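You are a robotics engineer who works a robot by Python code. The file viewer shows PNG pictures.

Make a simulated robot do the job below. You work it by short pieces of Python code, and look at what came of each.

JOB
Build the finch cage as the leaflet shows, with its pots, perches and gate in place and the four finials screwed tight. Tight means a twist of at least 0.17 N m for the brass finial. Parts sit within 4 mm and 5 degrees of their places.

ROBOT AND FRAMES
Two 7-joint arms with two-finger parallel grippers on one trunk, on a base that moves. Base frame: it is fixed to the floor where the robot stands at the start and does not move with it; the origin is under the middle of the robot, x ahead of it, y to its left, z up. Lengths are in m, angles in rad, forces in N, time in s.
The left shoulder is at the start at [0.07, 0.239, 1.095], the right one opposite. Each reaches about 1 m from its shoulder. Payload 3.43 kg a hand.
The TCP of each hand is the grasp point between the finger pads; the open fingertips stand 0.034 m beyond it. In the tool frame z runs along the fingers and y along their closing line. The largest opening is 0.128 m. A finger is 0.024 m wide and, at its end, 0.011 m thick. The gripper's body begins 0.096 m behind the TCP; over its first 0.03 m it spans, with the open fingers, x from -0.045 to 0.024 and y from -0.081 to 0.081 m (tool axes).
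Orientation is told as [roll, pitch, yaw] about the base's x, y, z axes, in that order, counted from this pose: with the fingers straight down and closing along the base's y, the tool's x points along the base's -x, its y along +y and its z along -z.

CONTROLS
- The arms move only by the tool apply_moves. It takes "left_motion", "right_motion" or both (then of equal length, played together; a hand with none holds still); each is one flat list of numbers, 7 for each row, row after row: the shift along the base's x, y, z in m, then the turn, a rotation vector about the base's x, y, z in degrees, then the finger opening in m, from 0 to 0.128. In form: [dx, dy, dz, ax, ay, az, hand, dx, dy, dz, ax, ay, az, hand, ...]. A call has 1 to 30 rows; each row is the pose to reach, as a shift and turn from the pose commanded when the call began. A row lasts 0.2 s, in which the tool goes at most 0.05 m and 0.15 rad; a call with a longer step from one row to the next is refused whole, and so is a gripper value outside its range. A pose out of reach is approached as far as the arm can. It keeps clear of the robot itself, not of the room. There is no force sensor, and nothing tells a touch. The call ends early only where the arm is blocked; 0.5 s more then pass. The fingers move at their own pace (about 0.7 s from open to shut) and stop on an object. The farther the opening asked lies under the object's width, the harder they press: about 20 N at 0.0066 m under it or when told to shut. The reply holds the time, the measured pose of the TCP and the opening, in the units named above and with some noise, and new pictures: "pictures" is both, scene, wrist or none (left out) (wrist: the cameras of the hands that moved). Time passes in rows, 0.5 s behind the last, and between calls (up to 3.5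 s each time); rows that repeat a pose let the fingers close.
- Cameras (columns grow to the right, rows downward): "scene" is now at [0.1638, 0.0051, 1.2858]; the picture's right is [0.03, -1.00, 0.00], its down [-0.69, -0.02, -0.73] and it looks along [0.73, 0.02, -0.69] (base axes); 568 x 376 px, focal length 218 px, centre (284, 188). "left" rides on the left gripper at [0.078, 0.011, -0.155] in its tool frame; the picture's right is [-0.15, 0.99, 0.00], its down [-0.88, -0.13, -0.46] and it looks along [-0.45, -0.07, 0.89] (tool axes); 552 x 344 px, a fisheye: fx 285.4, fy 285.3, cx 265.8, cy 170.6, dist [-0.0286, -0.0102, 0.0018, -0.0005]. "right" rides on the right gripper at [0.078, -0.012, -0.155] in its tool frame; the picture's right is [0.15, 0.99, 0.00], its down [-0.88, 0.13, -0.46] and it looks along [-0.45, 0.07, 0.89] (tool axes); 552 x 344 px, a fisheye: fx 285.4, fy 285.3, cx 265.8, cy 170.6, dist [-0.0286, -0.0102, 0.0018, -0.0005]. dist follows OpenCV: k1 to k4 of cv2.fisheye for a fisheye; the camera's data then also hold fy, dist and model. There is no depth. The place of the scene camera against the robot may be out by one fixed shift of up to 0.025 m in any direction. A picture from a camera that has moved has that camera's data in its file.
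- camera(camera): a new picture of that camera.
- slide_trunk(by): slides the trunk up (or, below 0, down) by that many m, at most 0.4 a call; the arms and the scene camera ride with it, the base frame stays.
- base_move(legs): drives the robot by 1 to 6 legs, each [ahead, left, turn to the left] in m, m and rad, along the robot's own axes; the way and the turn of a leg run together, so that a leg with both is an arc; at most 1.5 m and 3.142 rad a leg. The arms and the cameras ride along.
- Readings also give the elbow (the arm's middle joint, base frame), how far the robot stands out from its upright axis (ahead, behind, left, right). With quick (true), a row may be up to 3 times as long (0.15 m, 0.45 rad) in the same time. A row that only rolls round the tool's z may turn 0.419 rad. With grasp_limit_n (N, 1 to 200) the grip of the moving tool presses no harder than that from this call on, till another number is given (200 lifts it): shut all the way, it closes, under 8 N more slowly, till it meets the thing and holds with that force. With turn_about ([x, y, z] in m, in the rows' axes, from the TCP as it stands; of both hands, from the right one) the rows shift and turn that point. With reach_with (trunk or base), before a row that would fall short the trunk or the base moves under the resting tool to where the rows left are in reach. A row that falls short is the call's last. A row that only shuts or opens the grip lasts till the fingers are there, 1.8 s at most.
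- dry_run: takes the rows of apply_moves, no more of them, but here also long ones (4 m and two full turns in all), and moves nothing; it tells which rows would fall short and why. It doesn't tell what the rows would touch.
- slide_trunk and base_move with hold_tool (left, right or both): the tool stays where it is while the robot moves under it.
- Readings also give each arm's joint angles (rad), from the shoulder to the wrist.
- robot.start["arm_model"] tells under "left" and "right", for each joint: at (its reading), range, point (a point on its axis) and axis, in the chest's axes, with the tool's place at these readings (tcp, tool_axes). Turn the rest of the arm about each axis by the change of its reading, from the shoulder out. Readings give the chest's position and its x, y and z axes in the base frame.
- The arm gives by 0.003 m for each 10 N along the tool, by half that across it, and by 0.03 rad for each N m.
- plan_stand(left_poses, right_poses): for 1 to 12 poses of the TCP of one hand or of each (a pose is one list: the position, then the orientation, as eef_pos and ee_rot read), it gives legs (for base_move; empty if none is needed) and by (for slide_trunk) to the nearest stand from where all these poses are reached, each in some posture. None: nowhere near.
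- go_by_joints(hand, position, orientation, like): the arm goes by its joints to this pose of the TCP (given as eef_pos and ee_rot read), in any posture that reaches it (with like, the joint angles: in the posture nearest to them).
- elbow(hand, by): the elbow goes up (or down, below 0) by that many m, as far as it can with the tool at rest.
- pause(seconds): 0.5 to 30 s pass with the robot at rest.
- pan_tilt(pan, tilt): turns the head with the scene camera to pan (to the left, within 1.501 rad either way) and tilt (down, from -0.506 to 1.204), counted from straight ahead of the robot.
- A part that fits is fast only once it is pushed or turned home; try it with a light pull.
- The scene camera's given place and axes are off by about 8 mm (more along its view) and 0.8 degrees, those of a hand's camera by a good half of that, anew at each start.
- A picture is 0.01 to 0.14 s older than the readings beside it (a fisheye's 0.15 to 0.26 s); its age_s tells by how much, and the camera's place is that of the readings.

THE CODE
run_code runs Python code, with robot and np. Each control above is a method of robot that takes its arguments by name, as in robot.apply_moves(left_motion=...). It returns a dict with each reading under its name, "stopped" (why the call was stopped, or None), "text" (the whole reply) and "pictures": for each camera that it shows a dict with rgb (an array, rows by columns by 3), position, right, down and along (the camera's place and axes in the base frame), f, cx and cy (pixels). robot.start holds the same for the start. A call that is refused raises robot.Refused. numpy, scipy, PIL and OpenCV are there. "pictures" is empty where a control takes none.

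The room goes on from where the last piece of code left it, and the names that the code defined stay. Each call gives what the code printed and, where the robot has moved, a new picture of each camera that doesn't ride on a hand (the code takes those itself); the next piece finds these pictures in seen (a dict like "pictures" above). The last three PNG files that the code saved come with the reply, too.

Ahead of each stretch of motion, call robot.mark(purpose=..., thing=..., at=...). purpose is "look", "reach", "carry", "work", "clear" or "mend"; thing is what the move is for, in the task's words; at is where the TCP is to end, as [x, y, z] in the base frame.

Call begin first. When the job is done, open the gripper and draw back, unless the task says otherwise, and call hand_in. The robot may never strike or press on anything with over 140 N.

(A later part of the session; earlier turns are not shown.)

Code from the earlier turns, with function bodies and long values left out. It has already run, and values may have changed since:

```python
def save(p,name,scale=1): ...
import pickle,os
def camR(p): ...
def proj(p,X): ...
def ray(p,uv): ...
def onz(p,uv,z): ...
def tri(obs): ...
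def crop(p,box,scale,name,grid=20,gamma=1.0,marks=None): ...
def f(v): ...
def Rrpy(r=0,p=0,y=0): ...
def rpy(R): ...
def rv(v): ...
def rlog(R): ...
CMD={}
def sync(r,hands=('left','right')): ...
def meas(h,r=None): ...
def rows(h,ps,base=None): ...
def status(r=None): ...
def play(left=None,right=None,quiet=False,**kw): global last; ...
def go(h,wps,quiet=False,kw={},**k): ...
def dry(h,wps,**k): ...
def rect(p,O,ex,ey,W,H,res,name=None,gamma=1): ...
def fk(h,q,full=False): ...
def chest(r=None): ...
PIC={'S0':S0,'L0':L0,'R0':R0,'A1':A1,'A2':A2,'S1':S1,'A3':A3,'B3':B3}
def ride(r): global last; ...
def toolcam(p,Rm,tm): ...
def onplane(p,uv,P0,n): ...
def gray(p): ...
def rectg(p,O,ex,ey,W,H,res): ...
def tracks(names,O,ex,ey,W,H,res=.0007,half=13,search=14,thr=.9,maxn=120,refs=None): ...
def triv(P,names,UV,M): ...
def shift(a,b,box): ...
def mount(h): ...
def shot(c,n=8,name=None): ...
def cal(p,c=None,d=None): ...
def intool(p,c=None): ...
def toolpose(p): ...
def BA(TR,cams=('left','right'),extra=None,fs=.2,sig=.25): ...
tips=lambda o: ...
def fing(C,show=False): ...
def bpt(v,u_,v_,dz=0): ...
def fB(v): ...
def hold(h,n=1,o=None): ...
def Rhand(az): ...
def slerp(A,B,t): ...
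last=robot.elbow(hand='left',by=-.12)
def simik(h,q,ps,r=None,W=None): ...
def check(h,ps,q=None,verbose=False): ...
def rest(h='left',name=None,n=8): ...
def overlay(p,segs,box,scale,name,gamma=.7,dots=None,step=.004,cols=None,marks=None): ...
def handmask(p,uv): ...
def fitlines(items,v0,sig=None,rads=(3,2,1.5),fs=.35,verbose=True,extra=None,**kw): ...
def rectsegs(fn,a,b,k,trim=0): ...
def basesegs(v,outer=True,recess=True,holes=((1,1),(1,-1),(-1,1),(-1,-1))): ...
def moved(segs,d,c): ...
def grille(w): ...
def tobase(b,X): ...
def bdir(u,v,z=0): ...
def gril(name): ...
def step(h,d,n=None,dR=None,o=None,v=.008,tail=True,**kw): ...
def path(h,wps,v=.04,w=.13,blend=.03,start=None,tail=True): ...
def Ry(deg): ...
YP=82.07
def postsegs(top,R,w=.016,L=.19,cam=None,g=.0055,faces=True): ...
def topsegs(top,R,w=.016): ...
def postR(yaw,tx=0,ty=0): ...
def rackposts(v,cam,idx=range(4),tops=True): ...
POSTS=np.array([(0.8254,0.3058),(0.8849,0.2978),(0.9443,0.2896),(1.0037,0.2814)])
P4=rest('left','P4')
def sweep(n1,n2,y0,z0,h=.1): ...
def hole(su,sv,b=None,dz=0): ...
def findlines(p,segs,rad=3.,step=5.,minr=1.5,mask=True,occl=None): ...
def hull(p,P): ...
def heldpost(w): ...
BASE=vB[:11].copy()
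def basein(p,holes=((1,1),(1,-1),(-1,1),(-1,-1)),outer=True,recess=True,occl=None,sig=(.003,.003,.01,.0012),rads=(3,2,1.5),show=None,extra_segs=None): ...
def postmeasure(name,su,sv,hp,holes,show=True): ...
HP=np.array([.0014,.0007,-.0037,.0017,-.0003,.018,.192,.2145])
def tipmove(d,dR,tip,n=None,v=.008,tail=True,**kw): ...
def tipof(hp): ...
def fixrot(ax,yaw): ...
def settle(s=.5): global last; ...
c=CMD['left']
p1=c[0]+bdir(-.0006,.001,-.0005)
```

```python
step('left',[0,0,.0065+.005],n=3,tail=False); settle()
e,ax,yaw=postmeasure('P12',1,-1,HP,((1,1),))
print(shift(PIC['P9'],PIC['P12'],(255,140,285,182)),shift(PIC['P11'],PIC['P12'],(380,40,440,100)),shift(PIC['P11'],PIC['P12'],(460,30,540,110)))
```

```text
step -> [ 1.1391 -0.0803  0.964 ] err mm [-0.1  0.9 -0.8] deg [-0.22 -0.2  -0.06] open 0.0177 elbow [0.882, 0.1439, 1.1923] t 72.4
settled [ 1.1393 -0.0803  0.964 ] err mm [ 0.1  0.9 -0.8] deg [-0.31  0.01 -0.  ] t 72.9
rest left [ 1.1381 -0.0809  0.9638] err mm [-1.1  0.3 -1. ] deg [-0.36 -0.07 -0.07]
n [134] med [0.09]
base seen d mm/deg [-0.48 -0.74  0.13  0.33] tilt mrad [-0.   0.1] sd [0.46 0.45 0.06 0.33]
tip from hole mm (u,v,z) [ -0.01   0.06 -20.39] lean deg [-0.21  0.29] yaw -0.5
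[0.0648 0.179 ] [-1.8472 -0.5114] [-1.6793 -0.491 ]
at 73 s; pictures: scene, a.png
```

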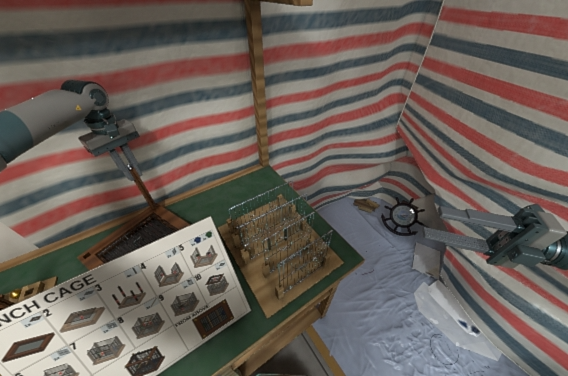

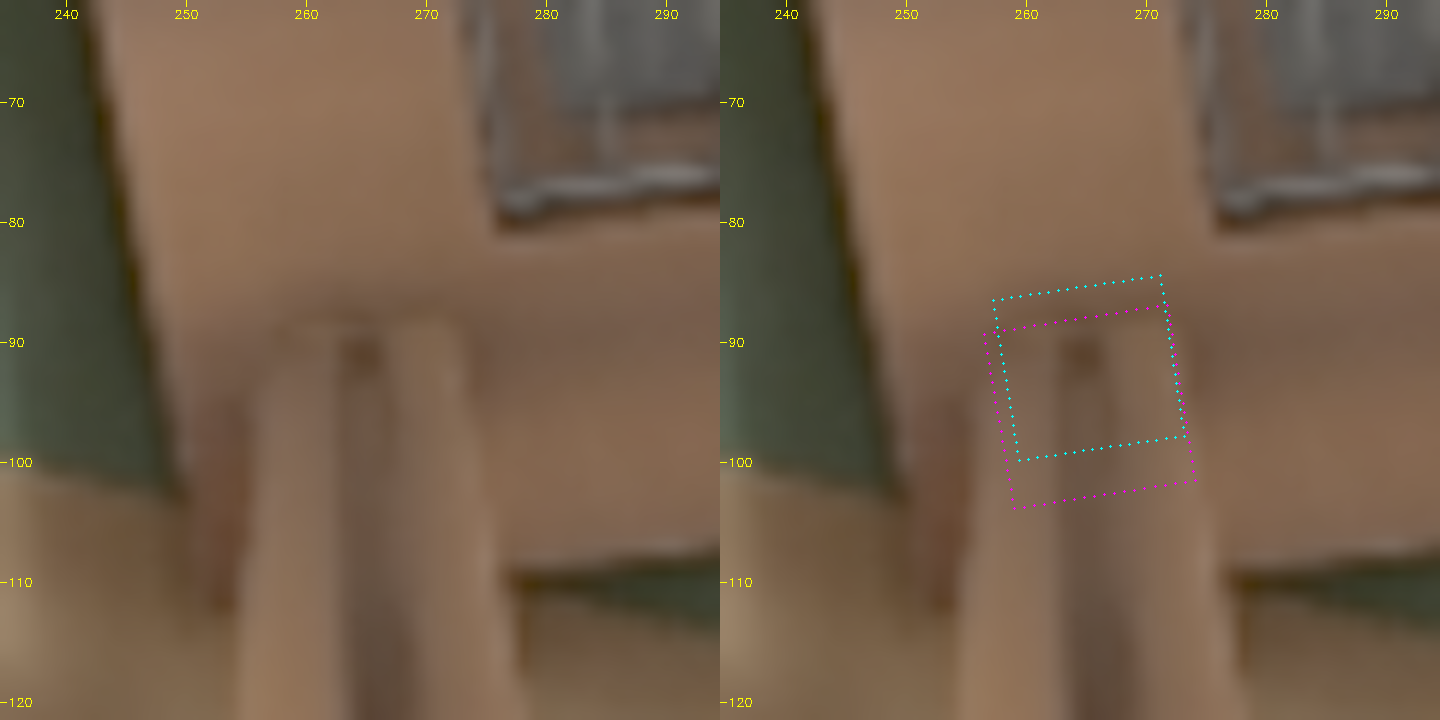

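```python
c=CMD['left']; p0=c[0].copy(); zb=.9602
zs=[.973,.981,.982,.974,.966,.960,.955,.951,.948,.948]
play(left=[[np.r_[p0[:2],z],c[1],0.] for z in zs],quiet=True); print(last['left_eef_pos'],CMD['left'][0],last['stopped'],last['chest position'])
P13=rest('left','P13'); print('slip px',shift(PIC['P9'],P13,(255,140,285,182)))
```

```text
[1.1406, -0.0819, 0.9585] [ 1.1392 -0.0812  0.948 ] None [0.2655, -0.099, 1.2194]
rest left [ 1.1399 -0.0814  0.9588] err mm [ 0.6 -0.2 10.8] deg [-0.04  0.26  0.05]
slip px [-0.0047  0.2173]
at 75 s; pictures: scene
```

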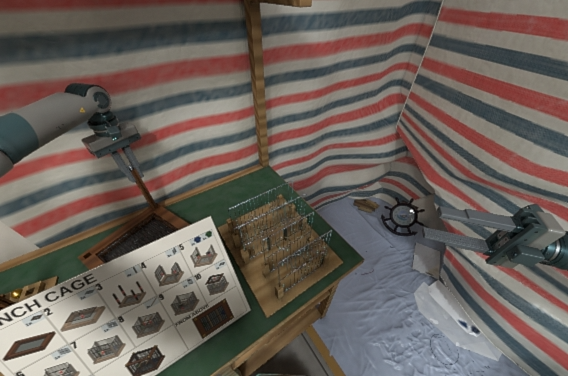

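```python
c=CMD['left']
play(left=[[np.r_[p0[:2],z],c[1],0.] for z in (.954,.959,.962,.9645)],quiet=True); settle()
e,ax,yaw=postmeasure('P14',1,-1,HP,((1,1),))
print(shift(PIC['P9'],PIC['P14'],(255,140,285,182)),shift(PIC['P11'],PIC['P14'],(380,40,440,100)),shift(PIC['P11'],PIC['P14'],(460,30,540,110)),shift(PIC['P11'],PIC['P13'],(380,40,440,100)),shift(PIC['P11'],PIC['P13'],(460,30,540,110)))
```

```text
settled [ 1.1413 -0.0788  0.9646] err mm [2.1 2.4 0.1] deg [-0.46  0.07 -0.  ] t 76.6
rest left [ 1.1398 -0.0796  0.9635] err mm [ 0.5  1.6 -1. ] deg [-0.43  0.13 -0.04]
n [133] med [0.09]
base seen d mm/deg [0.1  0.04 0.18 0.43] tilt mrad [ 0.2 -0.1] sd [0.46 0.45 0.06 0.33]
tip from hole mm (u,v,z) [  0.24   0.01 -20.87] lean deg [0.02 0.28] yaw -0.52
[0.2027 1.3936] [-1.7739 -0.6615] [-1.4557 -0.6235] [0.2739 0.0761] [0.0123 0.0833]
at 77 s; pictures: scene, a.png
```

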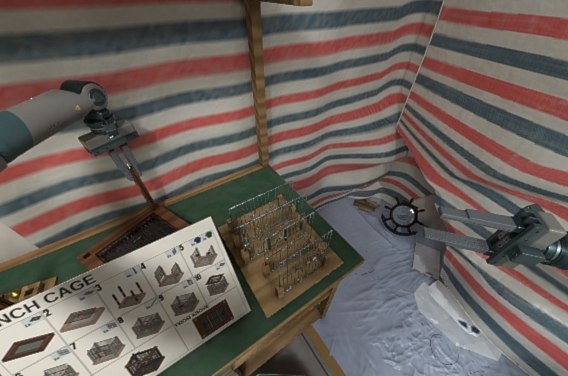

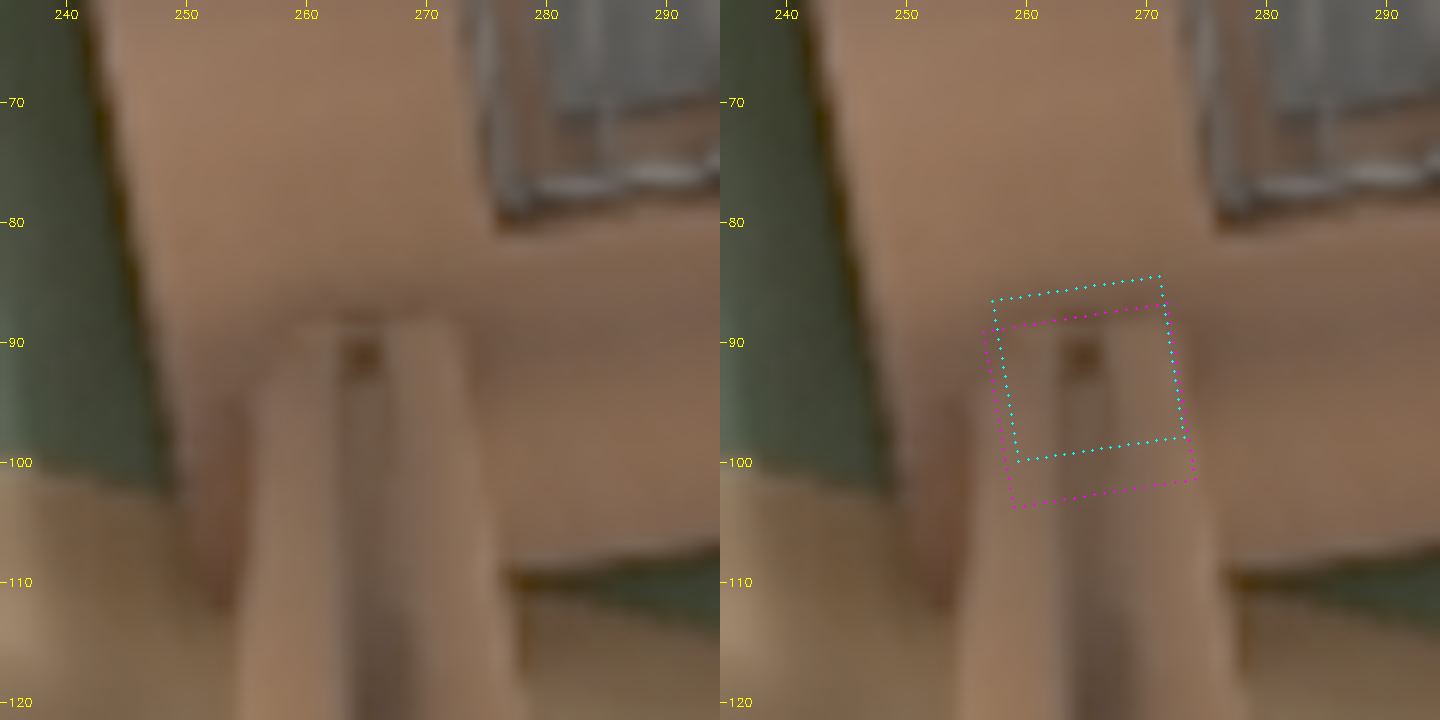

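```python
c=CMD['left']; pz=np.r_[p0[:2]+[0,-.0005],.9555]
play(left=[[np.r_[pz[:2],.960],c[1],0.],[pz,c[1],0.]],quiet=True); print(last['left_eef_pos'])
def release(o=.036,up=.001):
    c=CMD['left']; p=c[0]+[0,0,up]; return [[p,c[1],o],[p,c[1],o]],[p,c[1],o]
rel,st=release(.036,.002)
robot.mark(purpose='reach',thing='post',at=[*map(float,POSTS[2]),.957])
Rg=rv([.005,0,0])@Ry(YP)
ps=rel+path('left',[(np.r_[pz[:2],1.035],None,.04),((.99,.2,1.04),Ry(75)),((*POSTS[2],1.03),Rg,.036),((*POSTS[2]+[.0005,-.0012],.957),Rg,.032)],start=st,blend=.018,v=.036)
check('left',ps)
for p_,R_,o_ in ps: print(np.round(p_,4),end=' ')
```

```text
[1.1388, -0.0802, 0.9581]
check left: rows 21 shelf gap elbow 0.123 fore 0.096 leaflet gap 0.123 elbow z 1.189..1.234 miss 0.0000 joint margin [1.42 0.74 1.03 0.72 1.17 0.26 1.08] end q [ 1.42  1.82 -1.53  1.79 -1.56  1.46 -1.12] elbow [0.645 0.444 1.233]
[ 1.1392 -0.0817  0.9575] [ 1.1392 -0.0817  0.9575] [ 1.1392 -0.0817  0.9767] [ 1.1392 -0.0817  1.0117] [ 1.1334 -0.0706  1.0343] [ 1.1174 -0.0405  1.0357] [ 1.1011 -0.0097  1.0363] [1.0847 0.0212 1.0368] [1.0684 0.0521 1.0374] [1.052  0.083  1.0379] [1.0356 0.1139 1.0385] [1.0193 0.1447 1.039 ] [1.0029 0.1756 1.0396] [0.9867 0.2065 1.039 ] [0.9709 0.2375 1.0358] [0.9551 0.2685 1.0324] [0.9448 0.2885 1.0179] [0.9446 0.2888 0.9839] [0.9447 0.2885 0.9647] [0.9448 0.2884 0.9577] [0.9448 0.2884 0.957 ]
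at 77 s; pictures: scene
```

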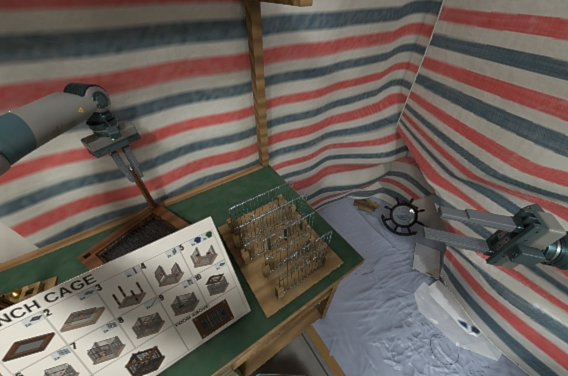

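```python
play(left=ps,quiet=True); settle()
def prepost(name):
    p=rest('left',name); t=intool(p)
    w,sd,d=fitlines([(t,heldpost)],[.0005,0,-.004,.0005,0,.018,.190,.2145],[.003,.003,.001,.004,.004,.0002,.0005,.0005],rads=(3,2,1.2),mask=False)
    print('post in tool mm',np.round(w*1000,1)); overlay(t,heldpost(w),(225,70,315,200),7,'a.png',gamma=.5,step=.003,dots=d[0]); return w
w=prepost('Q1')
```

```text
settled [0.943  0.2907 0.9571] err mm [-1.8  2.3  0.1] deg [-0.13 -0.14 -0.02] t 82.5
rest left [0.9439 0.2899 0.9555] err mm [-0.9  1.5 -1.5] deg [-0.15 -0.22  0.1 ]
n [35] med [0.14]
post in tool mm [  0.   -1.   -3.7  -0.9  -1.9  17.9 190.  214.5]
at 83 s; pictures: scene, a.png
```

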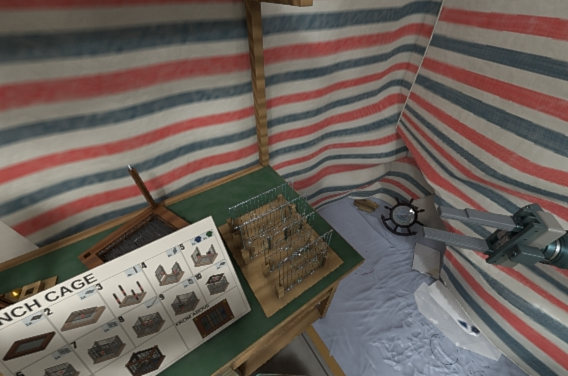

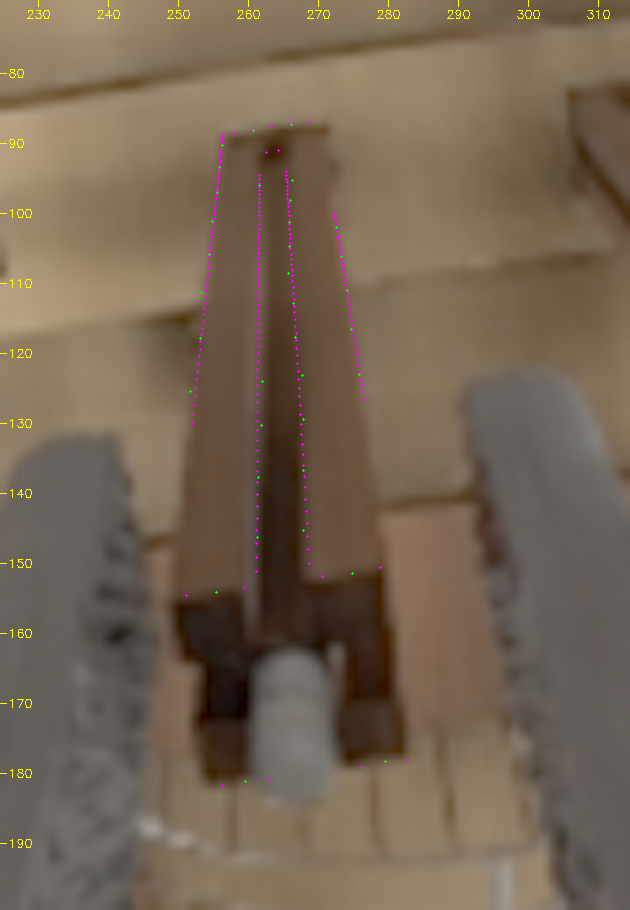

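```python
def griplift(w,name):
    c=CMD['left']; t=c[0]+c[1]@[0,np.clip(w[1]-.0007,-.003,.003),0]
    robot.mark(purpose='carry',thing='post',at=[float(t[0]),float(t[1]),1.012])
    ps=[[t,c[1],.02]]+[[t,c[1],0.]]*3+[[t+[0,0,z],c[1],0.] for z in (.008,.025,.045,.055)]
    play(left=ps,quiet=True); print('open',last['left_opening'])
    p=shot('left',10,name); q=intool(p)
    w,sd,d=fitlines([(q,heldpost)],[.0005,.0007,w[2],.0005,-.0003,.018,.192,.2145],[.003,.001,.001,.004,.002,.0002,.0005,.0005],rads=(2,1.5,1.2),mask=False)
    print('post in hand mm',np.round(w*1000,2)); overlay(q,heldpost(w),(235,70,305,190),9,'a.png',gamma=.5,step=.003,dots=d[0]); return w
wq,sd,d=fitlines([(intool(P4),heldpost)],HP,[.003,.001,.001,.004,.002,.0002,.0005,.0005],rads=(2,1.5,1.2),mask=False); print('first post by the same fit',wq*1000,HP*1000)
HP=griplift(w,'Q2')
```

```text
n [41] med [0.28]
first post by the same fit [  1.5602   0.6627  -3.1838   1.837   -0.4386  17.7802 191.9822 214.5316] [  1.4   0.7  -3.7   1.7  -0.3  18.  192.  214.5]
open 0.0175
n [41] med [0.21]
post in hand mm [ -0.08   0.46  -3.34   2.16   0.19  17.88 191.96 214.54]
at 85 s; pictures: scene, a.png
```

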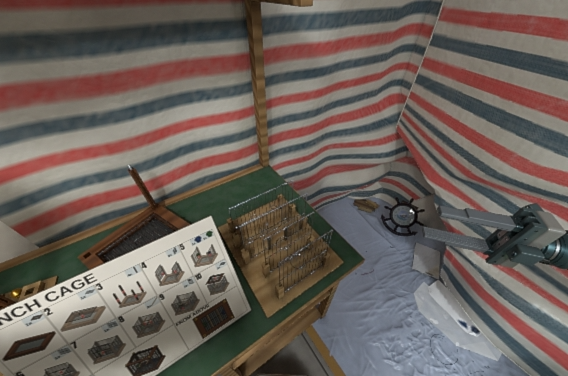

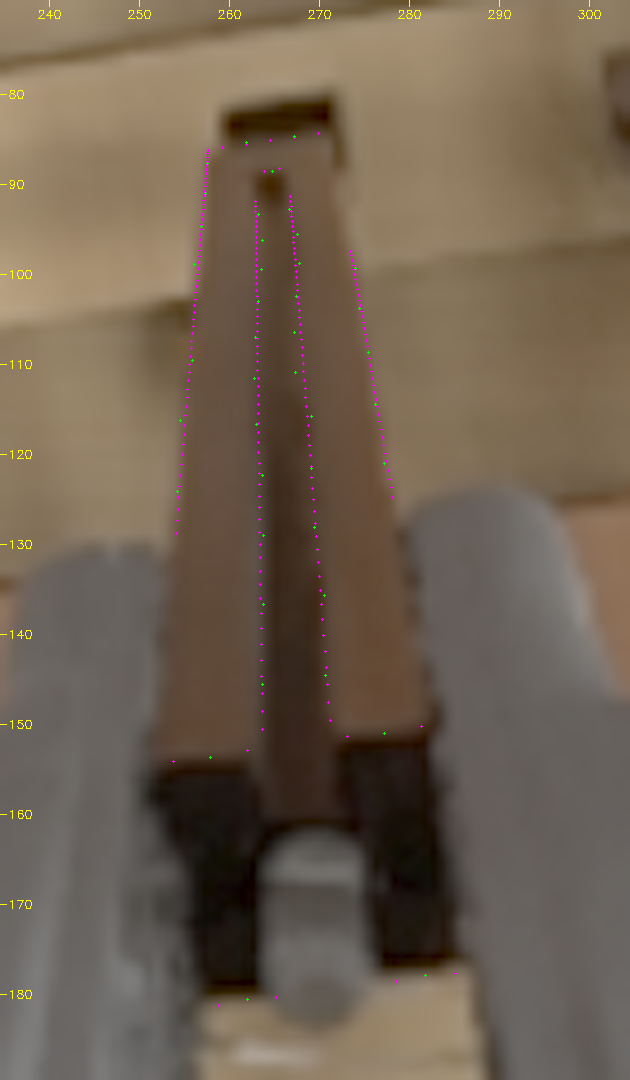

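```python
BASE[:4]+=[.0003,0,np.radians(.15),.0003]; YB=np.degrees(BASE[2])
def heldR(hp,yaw):
    ax=np.array([hp[3]-hp[0],hp[4]-hp[1],hp[7]]); ax/=np.linalg.norm(ax)
    return Ry(yaw)@rv(np.cross(ax,[0,0,1.]))
def carrypost(hp,su,sv,yaw,via,hover=.006):
    R=heldR(hp,yaw); H=hole(su,sv); T=H-R@tipof(hp)
    ps=path('left',via+[(T+[0,0,.04],R),(T+[0,0,hover],R)],v=.035,blend=.02); check('left',ps)
    robot.mark(purpose='carry',thing='post',at=[float(x) for x in T])
    play(left=ps,quiet=True); settle()
carrypost(HP,-1,-1,YB+90,[((.945,.21,1.025),Ry(88))])
HOLES=((1,1),(-1,1))
e,ax,yaw=postmeasure('Q3',-1,-1,HP,HOLES); save(PIC['Q3'],'b.png',2)
```

```text
check left: rows 17 shelf gap elbow 0.137 fore 0.110 leaflet gap 0.126 elbow z 1.194..1.232 miss 0.0000 joint margin [1.46 0.76 1.18 0.58 1.25 0.26 1.96] end q [ 1.46  0.95 -1.38  1.71 -1.62  1.69  0.22] elbow [0.876 0.166 1.194]
settled [ 0.9746 -0.1502  0.9894] err mm [ 0.5  2.8 -1.2] deg [-0.04 -0.53  0.01] t 90.1
rest left [ 0.9746 -0.1519  0.9895] err mm [ 0.4  1.1 -1.1] deg [-0.17 -0.55 -0.01]
n [121] med [0.15]
base seen d mm/deg [-0.83 -1.11  0.    0.56] tilt mrad [-0.1 -0.9] sd [0.48 0.44 0.06 0.45]
tip from hole mm (u,v,z) [3.38 0.31 4.33] lean deg [-0.39  0.35] yaw -0.01
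at 90 s; pictures: scene, a.png, b.png
```

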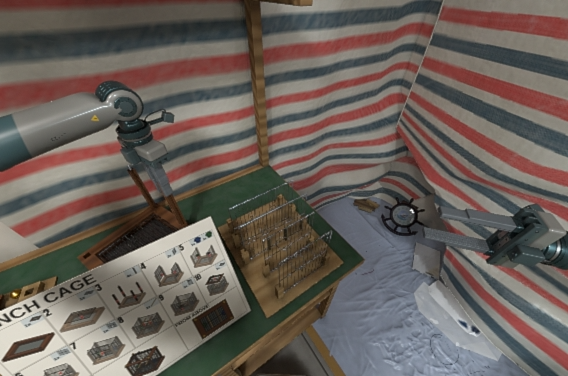

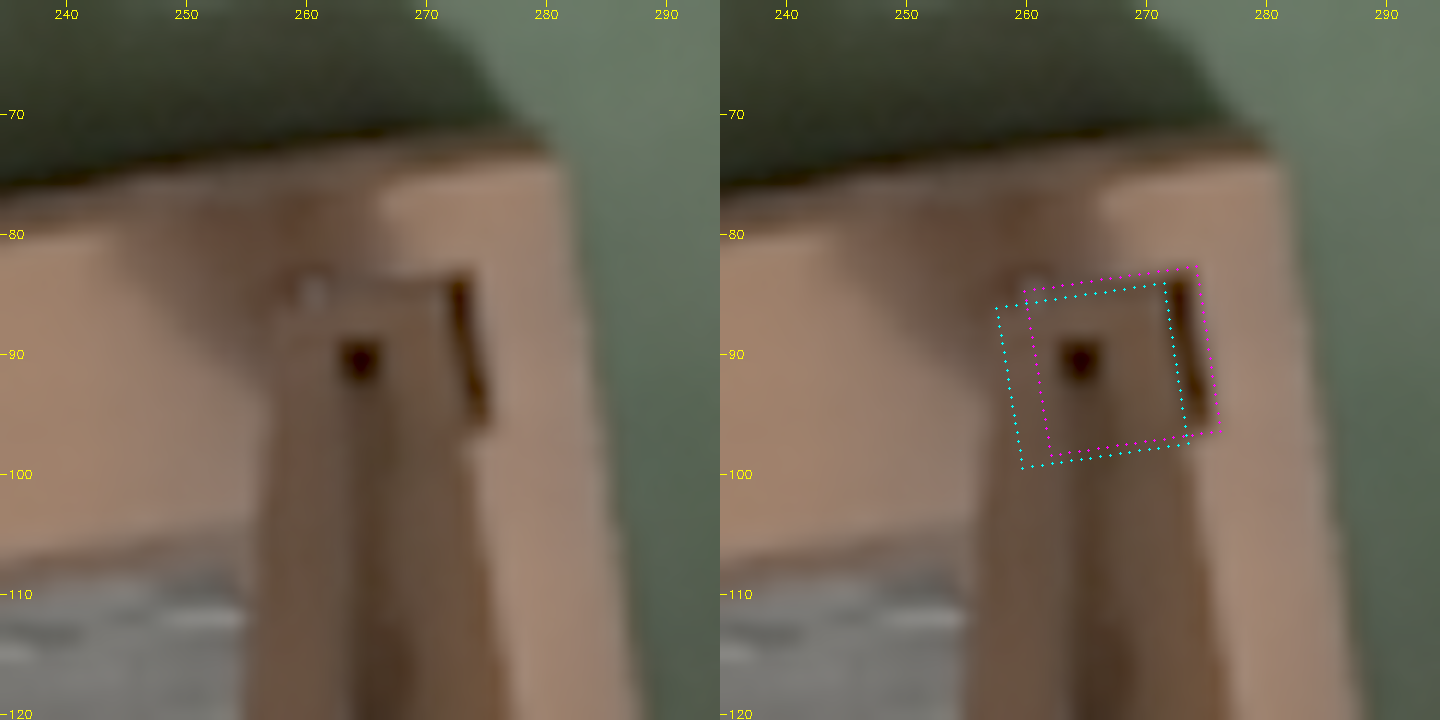

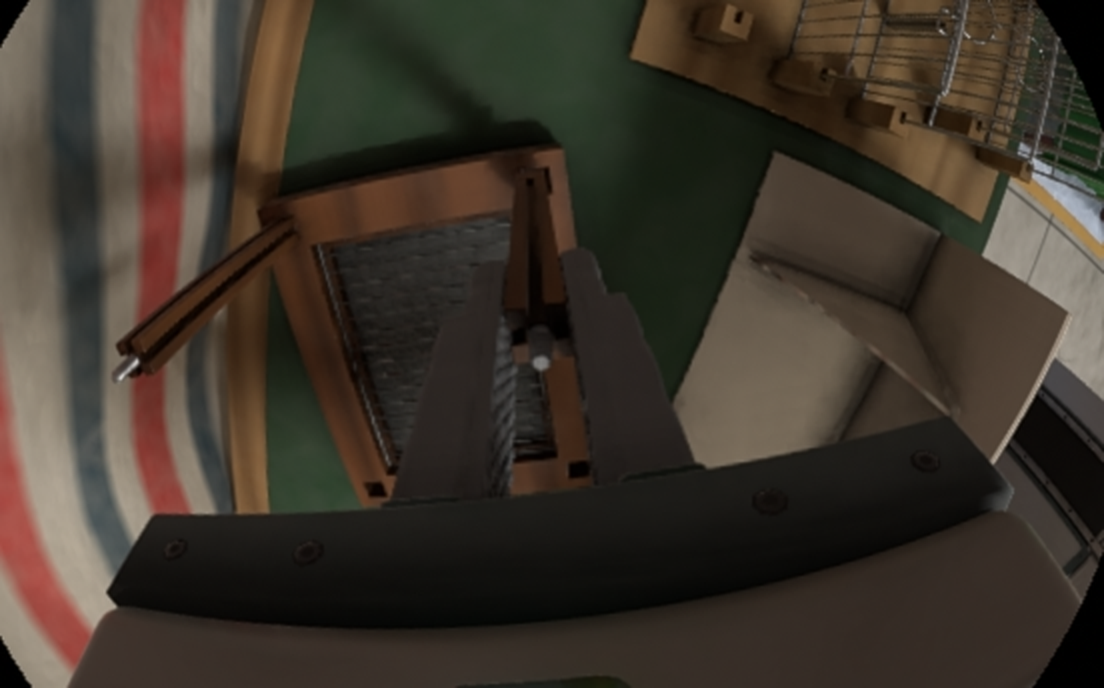

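```python
def align(e,su,sv,name,z=.002):
    tipmove(bdir(-e[0],-e[1],min(z-e[2],0)),[0,0,0],tipof(HP),n=1,tail=False); settle()
    return postmeasure(name,su,sv,HP,HOLES)
e,ax,yaw=align(e,-1,-1,'Q4')
```

```text
move -> [ 0.9719 -0.1528  0.9876] err mm [ 0.7  1.8 -0.7] deg [-0.1  -0.56  0.01] open 0.0175 t 90.8
settled [ 0.9718 -0.1528  0.9876] err mm [ 0.6  1.8 -0.7] deg [-0.04 -0.53  0.01] t 91.3
rest left [ 0.9722 -0.1528  0.9884] err mm [1.  1.8 0.1] deg [-0.1  -0.44 -0.02]
n [117] med [0.12]
base seen d mm/deg [-1.05 -0.25  0.04  1.47] tilt mrad [ 0.4 -0.6] sd [0.47 0.44 0.06 0.44]
tip from hole mm (u,v,z) [ 0.39 -0.2   2.29] lean deg [-0.33  0.27] yaw -0.05
at 91 s; pictures: scene, a.png
```

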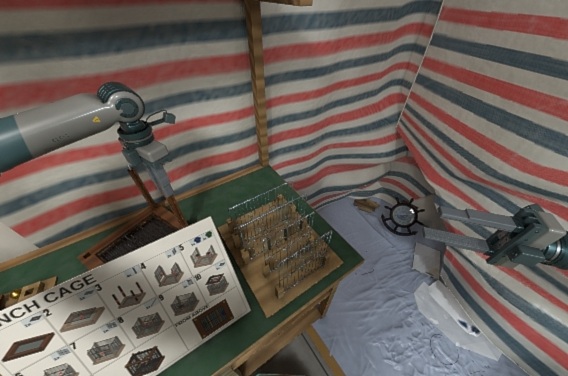

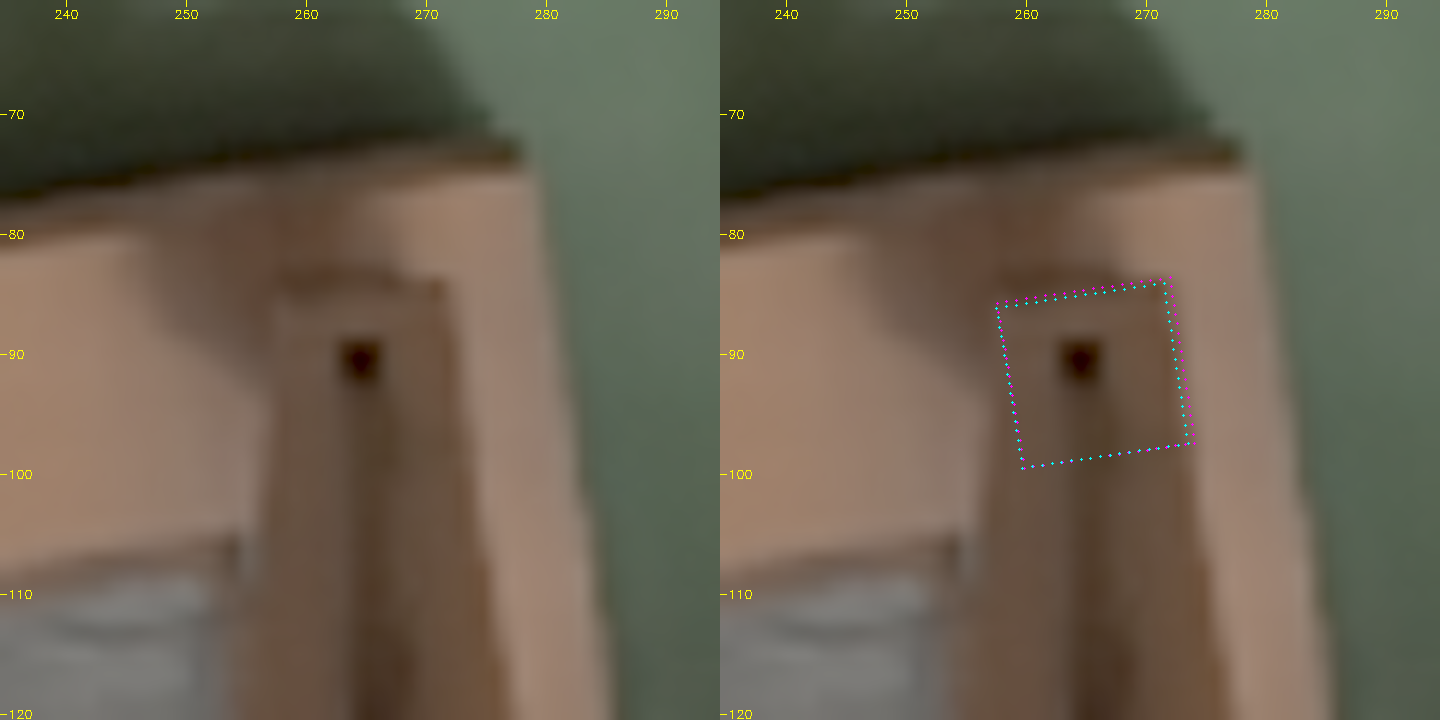

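```python
def insertpost(e,ax):
    c=CMD['left']; z0=last['left_eef_pos'][2]-c[0][2]; p1=c[0]+bdir(-e[0],-e[1],-.0005)
    robot.mark(purpose='work',thing='post',at=[float(p1[0]),float(p1[1]),.96])
    d=e[2]+.0055
    play(left=[[p1+[0,0,-z*d],c[1],0.] for z in (0,.25,.6,1)],quiet=True)
    give=last['left_eef_pos'][2]-CMD['left'][0][2]-z0; print('give mm',round(give*1000,1))
    if give>.0028: return False
    tipmove([0,0,-.023],bdir(ax[1],-ax[0],0),tipof(HP),n=4,tail=False); return True
ok=insertpost(e,ax); print(ok)
settle(); e,ax,yaw=postmeasure('Q5',-1,-1,HP,HOLES)
```

```text
give mm 0.7
move -> [ 0.9722 -0.1528  0.9581] err mm [-0.   2.3  1.1] deg [-0.05 -0.77 -0.16] open 0.0175 t 93.9
True
settled [ 0.972  -0.1531  0.9581] err mm [-0.2  2.   1.1] deg [-0.05 -0.77 -0.16] t 94.4
rest left [ 0.9731 -0.1533  0.9571] err mm [0.8 1.8 0.1] deg [-0.04 -0.74 -0.15]
n [117] med [0.14]
base seen d mm/deg [ 0.49 -0.29 -0.05  0.04] tilt mrad [-0.2 -0.4] sd [0.44 0.41 0.06 0.44]
tip from hole mm (u,v,z) [ -0.18   0.5  -27.53] lean deg [-0.32  0.04] yaw -0.1
at 94 s; pictures: scene, a.png
```

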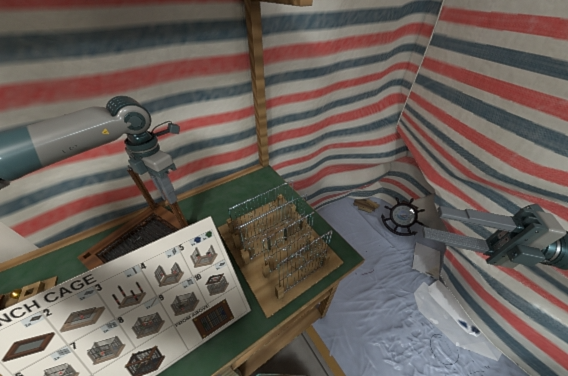

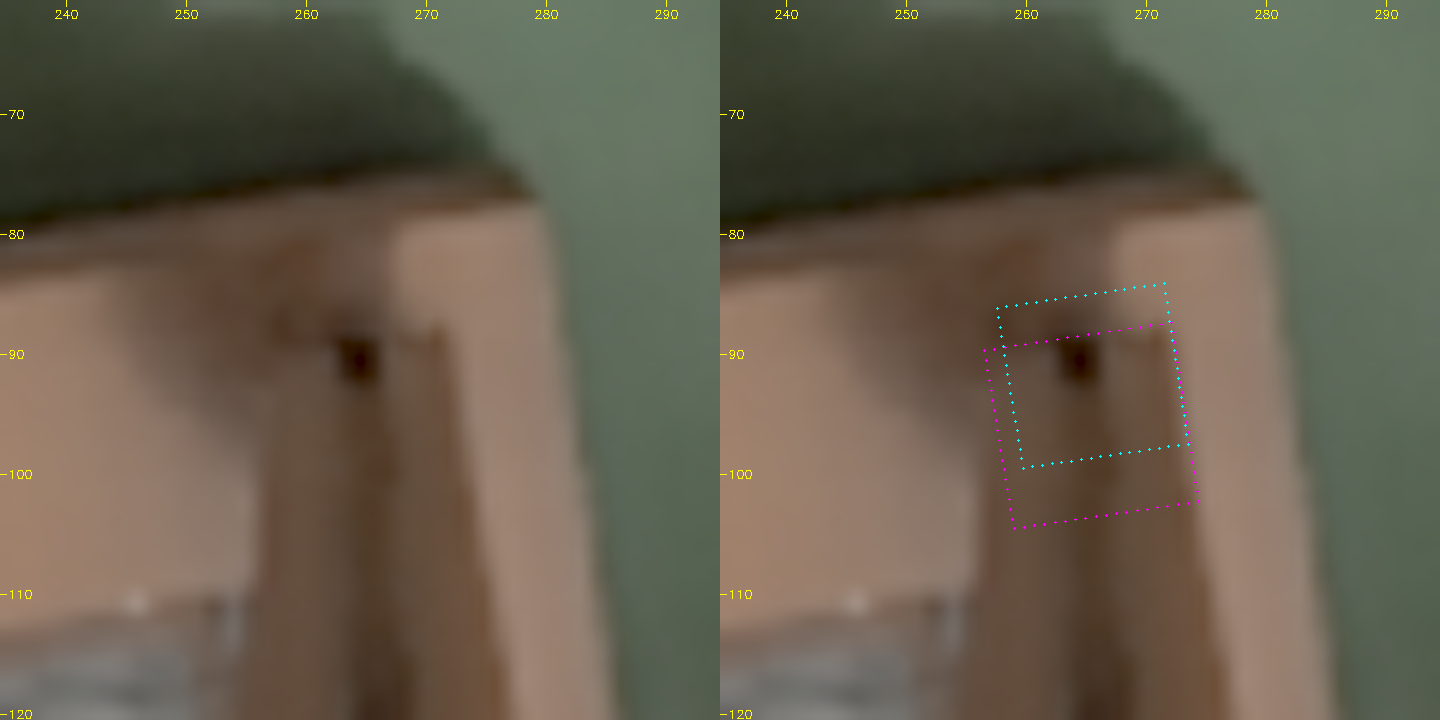

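```python
step('left',[0,0,-.005],n=2,tail=False)
def nextpost(i,via):
    c=CMD['left']; rel,st=release(.036,.003)
    robot.mark(purpose='reach',thing='post',at=[*map(float,POSTS[i]),.957])
    Rg=rv([.003,0,0])@Ry(YP)
    ps=rel+path('left',[(np.r_[c[0][:2],1.035],None,.04)]+via+[((*POSTS[i],1.03),Rg,.036),((*POSTS[i]+[.0012,-.0012],.9575),Rg,.032)],start=st,blend=.018,v=.036)
    check('left',ps); play(left=ps,quiet=True); settle()
if last['left_eef_pos'][2]-CMD['left'][0][2]>.004:
    nextpost(1,[((.90,.2,1.04),Ry(86))]); w=prepost('Q6')
```

```text
step -> [ 0.9726 -0.1537  0.9577] err mm [0.4 1.4 5.7] deg [-0.11 -0.92 -0.16] open 0.0175 elbow [0.8742, 0.1716, 1.1831] t 94.8
check left: rows 22 shelf gap elbow 0.129 fore 0.096 leaflet gap 0.119 elbow z 1.183..1.234 miss 0.0000 joint margin [1.43 0.6  0.98 0.47 1.22 0.25 1.92] end q [ 1.48  1.96 -1.58  1.96 -1.58  1.47 -1.08] elbow [0.593 0.466 1.232]
settled [0.8866 0.298  0.9573] err mm [ 0.5  1.4 -0.2] deg [-0.41 -0.02 -0.08] t 101.2
rest left [0.8878 0.2975 0.9582] err mm [1.7 0.9 0.7] deg [-0.29  0.01 -0.08]
n [39] med [0.26]
post in tool mm [  0.3   1.8  -3.9   1.9   1.4  18.  190.  214.5]
at 101 s; pictures: scene, a.png
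```

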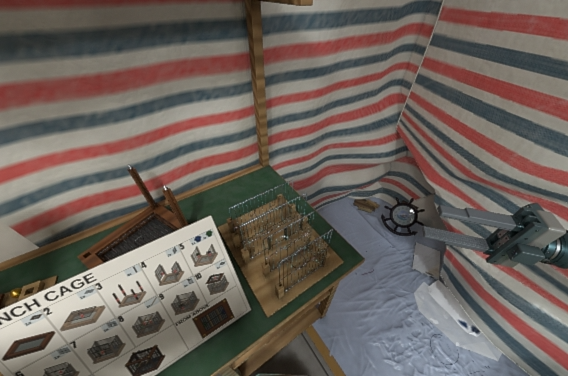

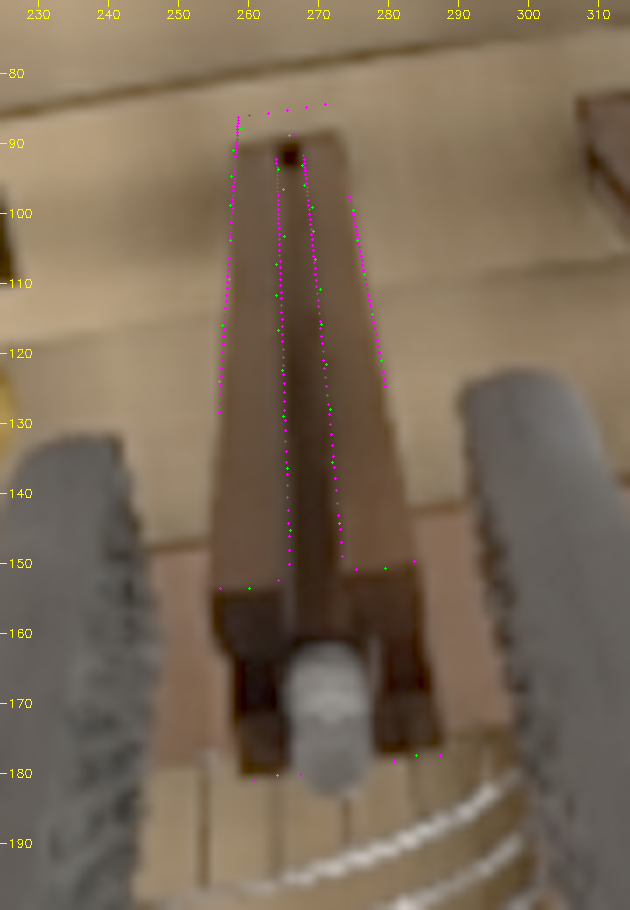

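```python
HP=griplift(w,'Q7'); os.replace('a.png','b.png')
carrypost(HP,1,1,YB+90,[((.93,.245,1.022),Ry(92))])
HOLES=((-1,1),)
e,ax,yaw=postmeasure('Q8',1,1,HP,HOLES)
```

```text
open 0.0174
n [42] med [0.25]
post in hand mm [  0.02   0.81  -3.65   0.08  -0.05  17.93 191.96 214.52]
check left: rows 11 shelf gap elbow 0.154 fore 0.112 leaflet gap 0.164 elbow z 1.212..1.234 miss 0.0000 joint margin [1.48 0.65 1.16 0.57 1.28 0.3  1.99] end q [ 1.44  1.44 -1.39  1.58 -1.58  1.63 -0.39] elbow [0.776 0.349 1.212]
settled [1.0441 0.1401 0.9901] err mm [ 1.4  0.8 -0.2] deg [-0.21 -0.28 -0.1 ] t 106.6
rest left [1.0438 0.1406 0.9903] err mm [1.1 1.3 0. ] deg [-0.2  -0.23 -0.13]
n [115] med [0.15]
base seen d mm/deg [1.17 0.37 0.03 1.78] tilt mrad [-0.6  0.3] sd [0.49 0.5  0.08 0.35]
tip from hole mm (u,v,z) [1.06 0.01 4.27] lean deg [-0.17  0.25] yaw -0.16
at 107 s; pictures: scene, b.png, a.png
```

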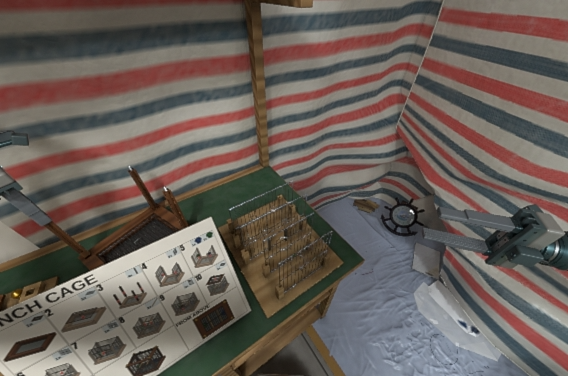

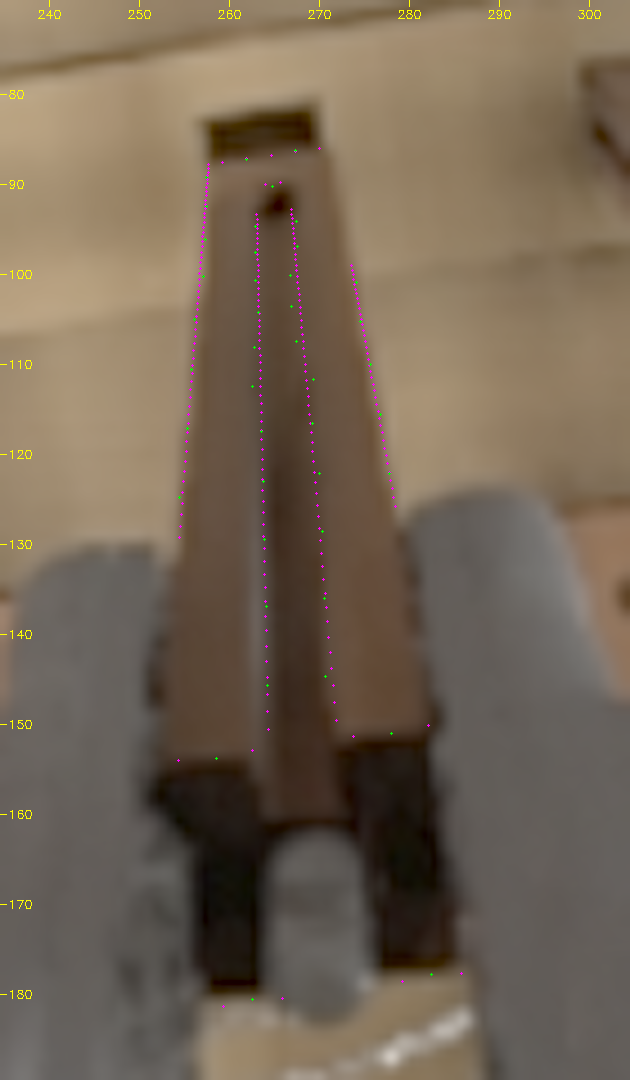

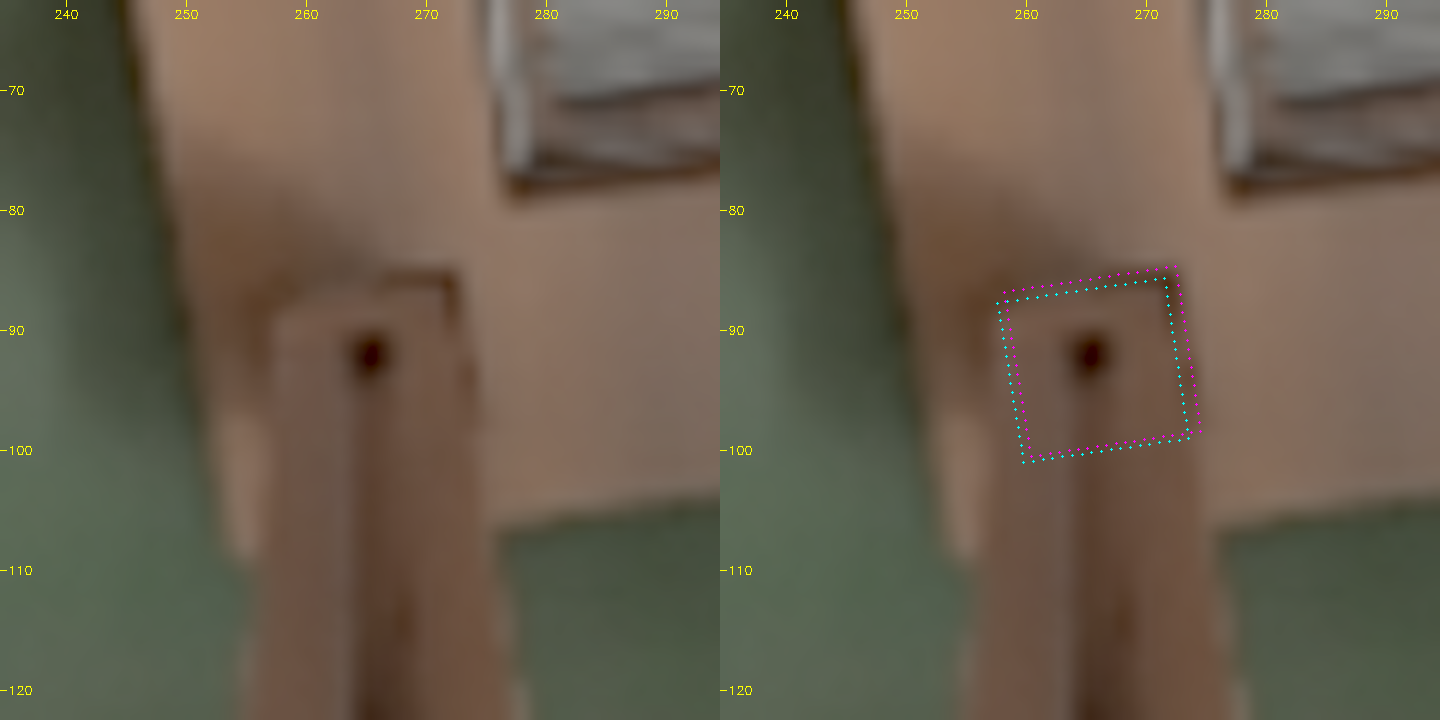

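```python
def insertpost(e,ax):
    c=CMD['left']; z0=last['left_eef_pos'][2]-c[0][2]; p1=c[0]+bdir(-e[0],-e[1],-.0005)
    robot.mark(purpose='work',thing='post',at=[float(p1[0]),float(p1[1]),.96])
    d=e[2]+.0055
    play(left=[[p1+[0,0,-z*d],c[1],0.] for z in (0,.25,.6,1)],quiet=True)
    give=last['left_eef_pos'][2]-CMD['left'][0][2]-z0; print('give mm',round(give*1000,1))
    if give>.0028: return False
    tipmove([0,0,-.026],bdir(ax[1],-ax[0],0),tipof(HP),n=5,tail=False); return True
ok=insertpost(e*[1.2,1,1],ax); print(ok)
e,ax,yaw=postmeasure('Q9',1,1,HP,HOLES)
```

```text
give mm 1.1
move -> [1.0422 0.1377 0.9601] err mm [-0.3 -0.5  6.1] deg [-0.02 -0.75 -0.1 ] open 0.0174 t 109.1
True
rest left [1.0427 0.1386 0.9589] err mm [0.2 0.4 4.9] deg [-0.11 -0.68  0.02]
n [122] med [0.13]
base seen d mm/deg [ 1.58 -0.31  0.16 -0.15] tilt mrad [-0.6 -0.2] sd [0.45 0.46 0.07 0.31]
tip from hole mm (u,v,z) [  0.28  -0.23 -25.21] lean deg [-0.42  0.09] yaw -0.14
at 109 s; pictures: scene, a.png
```

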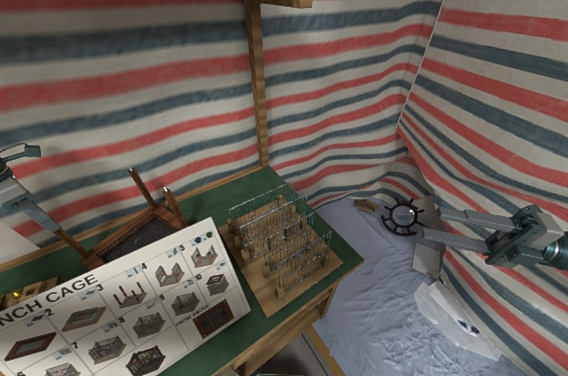

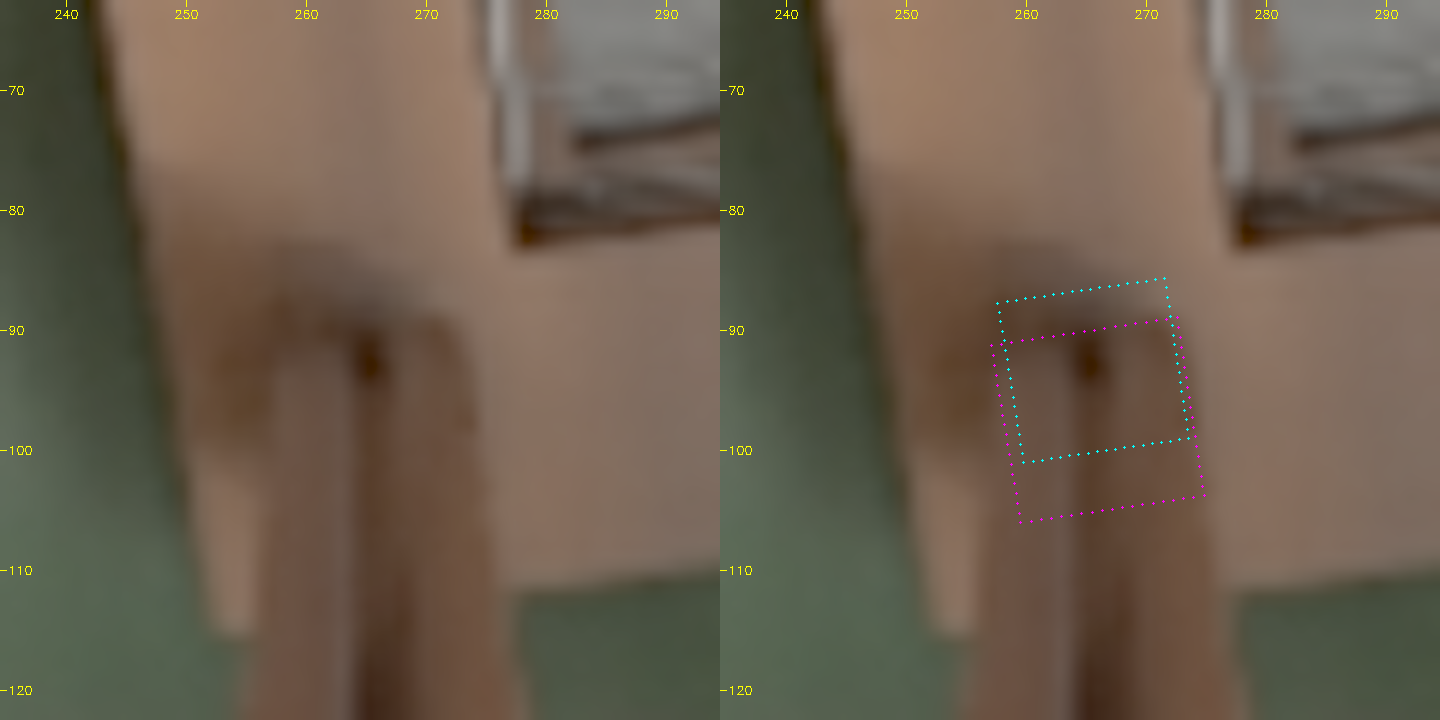

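```python
nextpost(0,[((.86,.25,1.04),Ry(86))]); w=prepost('Q10')
```

```text
check left: rows 17 shelf gap elbow 0.150 fore 0.096 leaflet gap 0.163 elbow z 1.211..1.236 miss 0.0000 joint margin [1.44 0.47 0.94 0.4  1.26 0.28 1.94] end q [ 1.52  2.09 -1.62  2.11 -1.6   1.48 -1.06] elbow [0.537 0.48  1.23 ]
settled [0.8277 0.3048 0.9571] err mm [ 1.1  0.2 -0.4] deg [-0.25 -0.16  0.09] t 113.2
rest left [0.8275 0.3052 0.958 ] err mm [0.9 0.6 0.5] deg [-0.15 -0.04  0.09]
n [39] med [0.27]
post in tool mm [  0.    1.2  -3.9  -2.3   1.4  18.  190.  214.5]
at 113 s; pictures: scene, a.png
```

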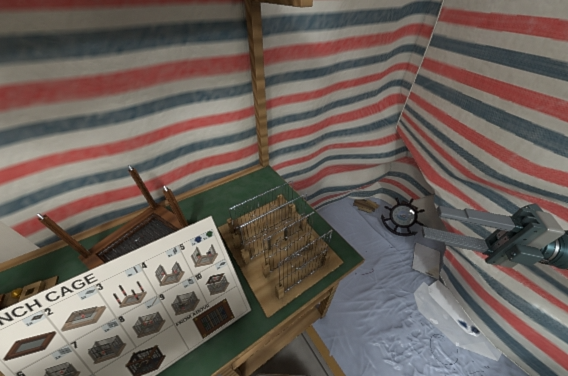

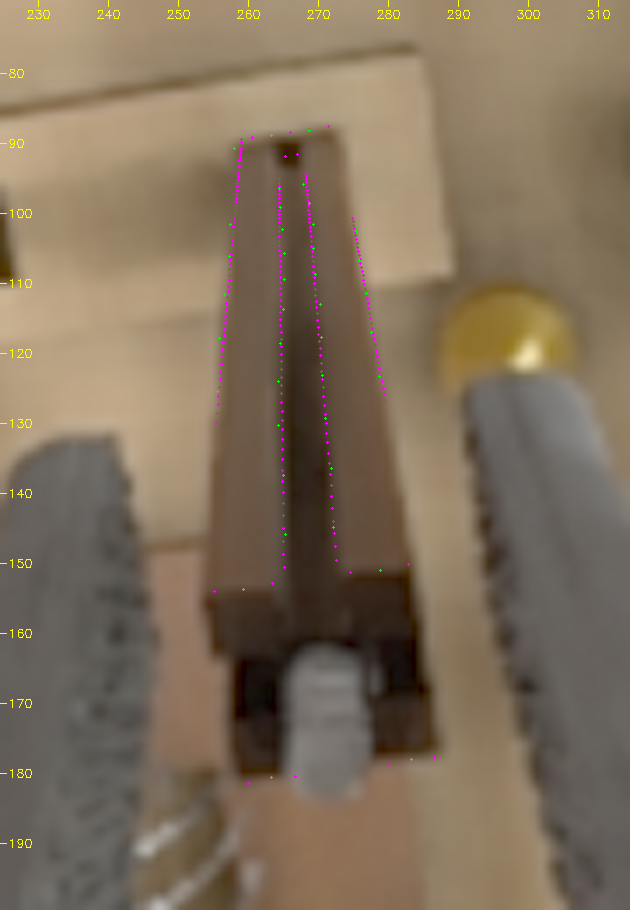

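```python
HP=griplift(w,'Q11'); os.replace('a.png','b.png')
carrypost(HP,-1,1,YB+90,[((.862,.22,1.025),Ry(92))])
HOLES=()
e,ax,yaw=postmeasure('Q12',-1,1,HP,HOLES)
```

```text
open 0.0175
n [42] med [0.25]
post in hand mm [ -0.9    0.8   -3.52  -0.54   0.69  17.9  191.97 214.53]
check left: rows 11 shelf gap elbow 0.164 fore 0.111 leaflet gap 0.166 elbow z 1.220..1.229 miss 0.0000 joint margin [1.43 0.52 1.11 0.32 1.31 0.33 2.03] end q [ 1.48  1.54 -1.44  2.19 -1.55  1.6   0.12] elbow [0.747 0.377 1.22 ]
settled [0.8795 0.0652 0.9912] err mm [ 1.2 -0.9  0.8] deg [-0.27 -0.47  0.25] t 118.8
rest left [0.8788 0.0658 0.9912] err mm [ 0.5 -0.3  0.8] deg [-0.41 -0.43  0.12]
n [124] med [0.1]
base seen d mm/deg [-1.56 -1.15 -0.03  1.55] tilt mrad [-0.1 -0.4] sd [0.49 0.48 0.07 0.35]
tip from hole mm (u,v,z) [ 2.93 -2.01  5.24] lean deg [-0.22  0.54] yaw 0.15
at 119 s; pictures: scene, b.png, a.png
```

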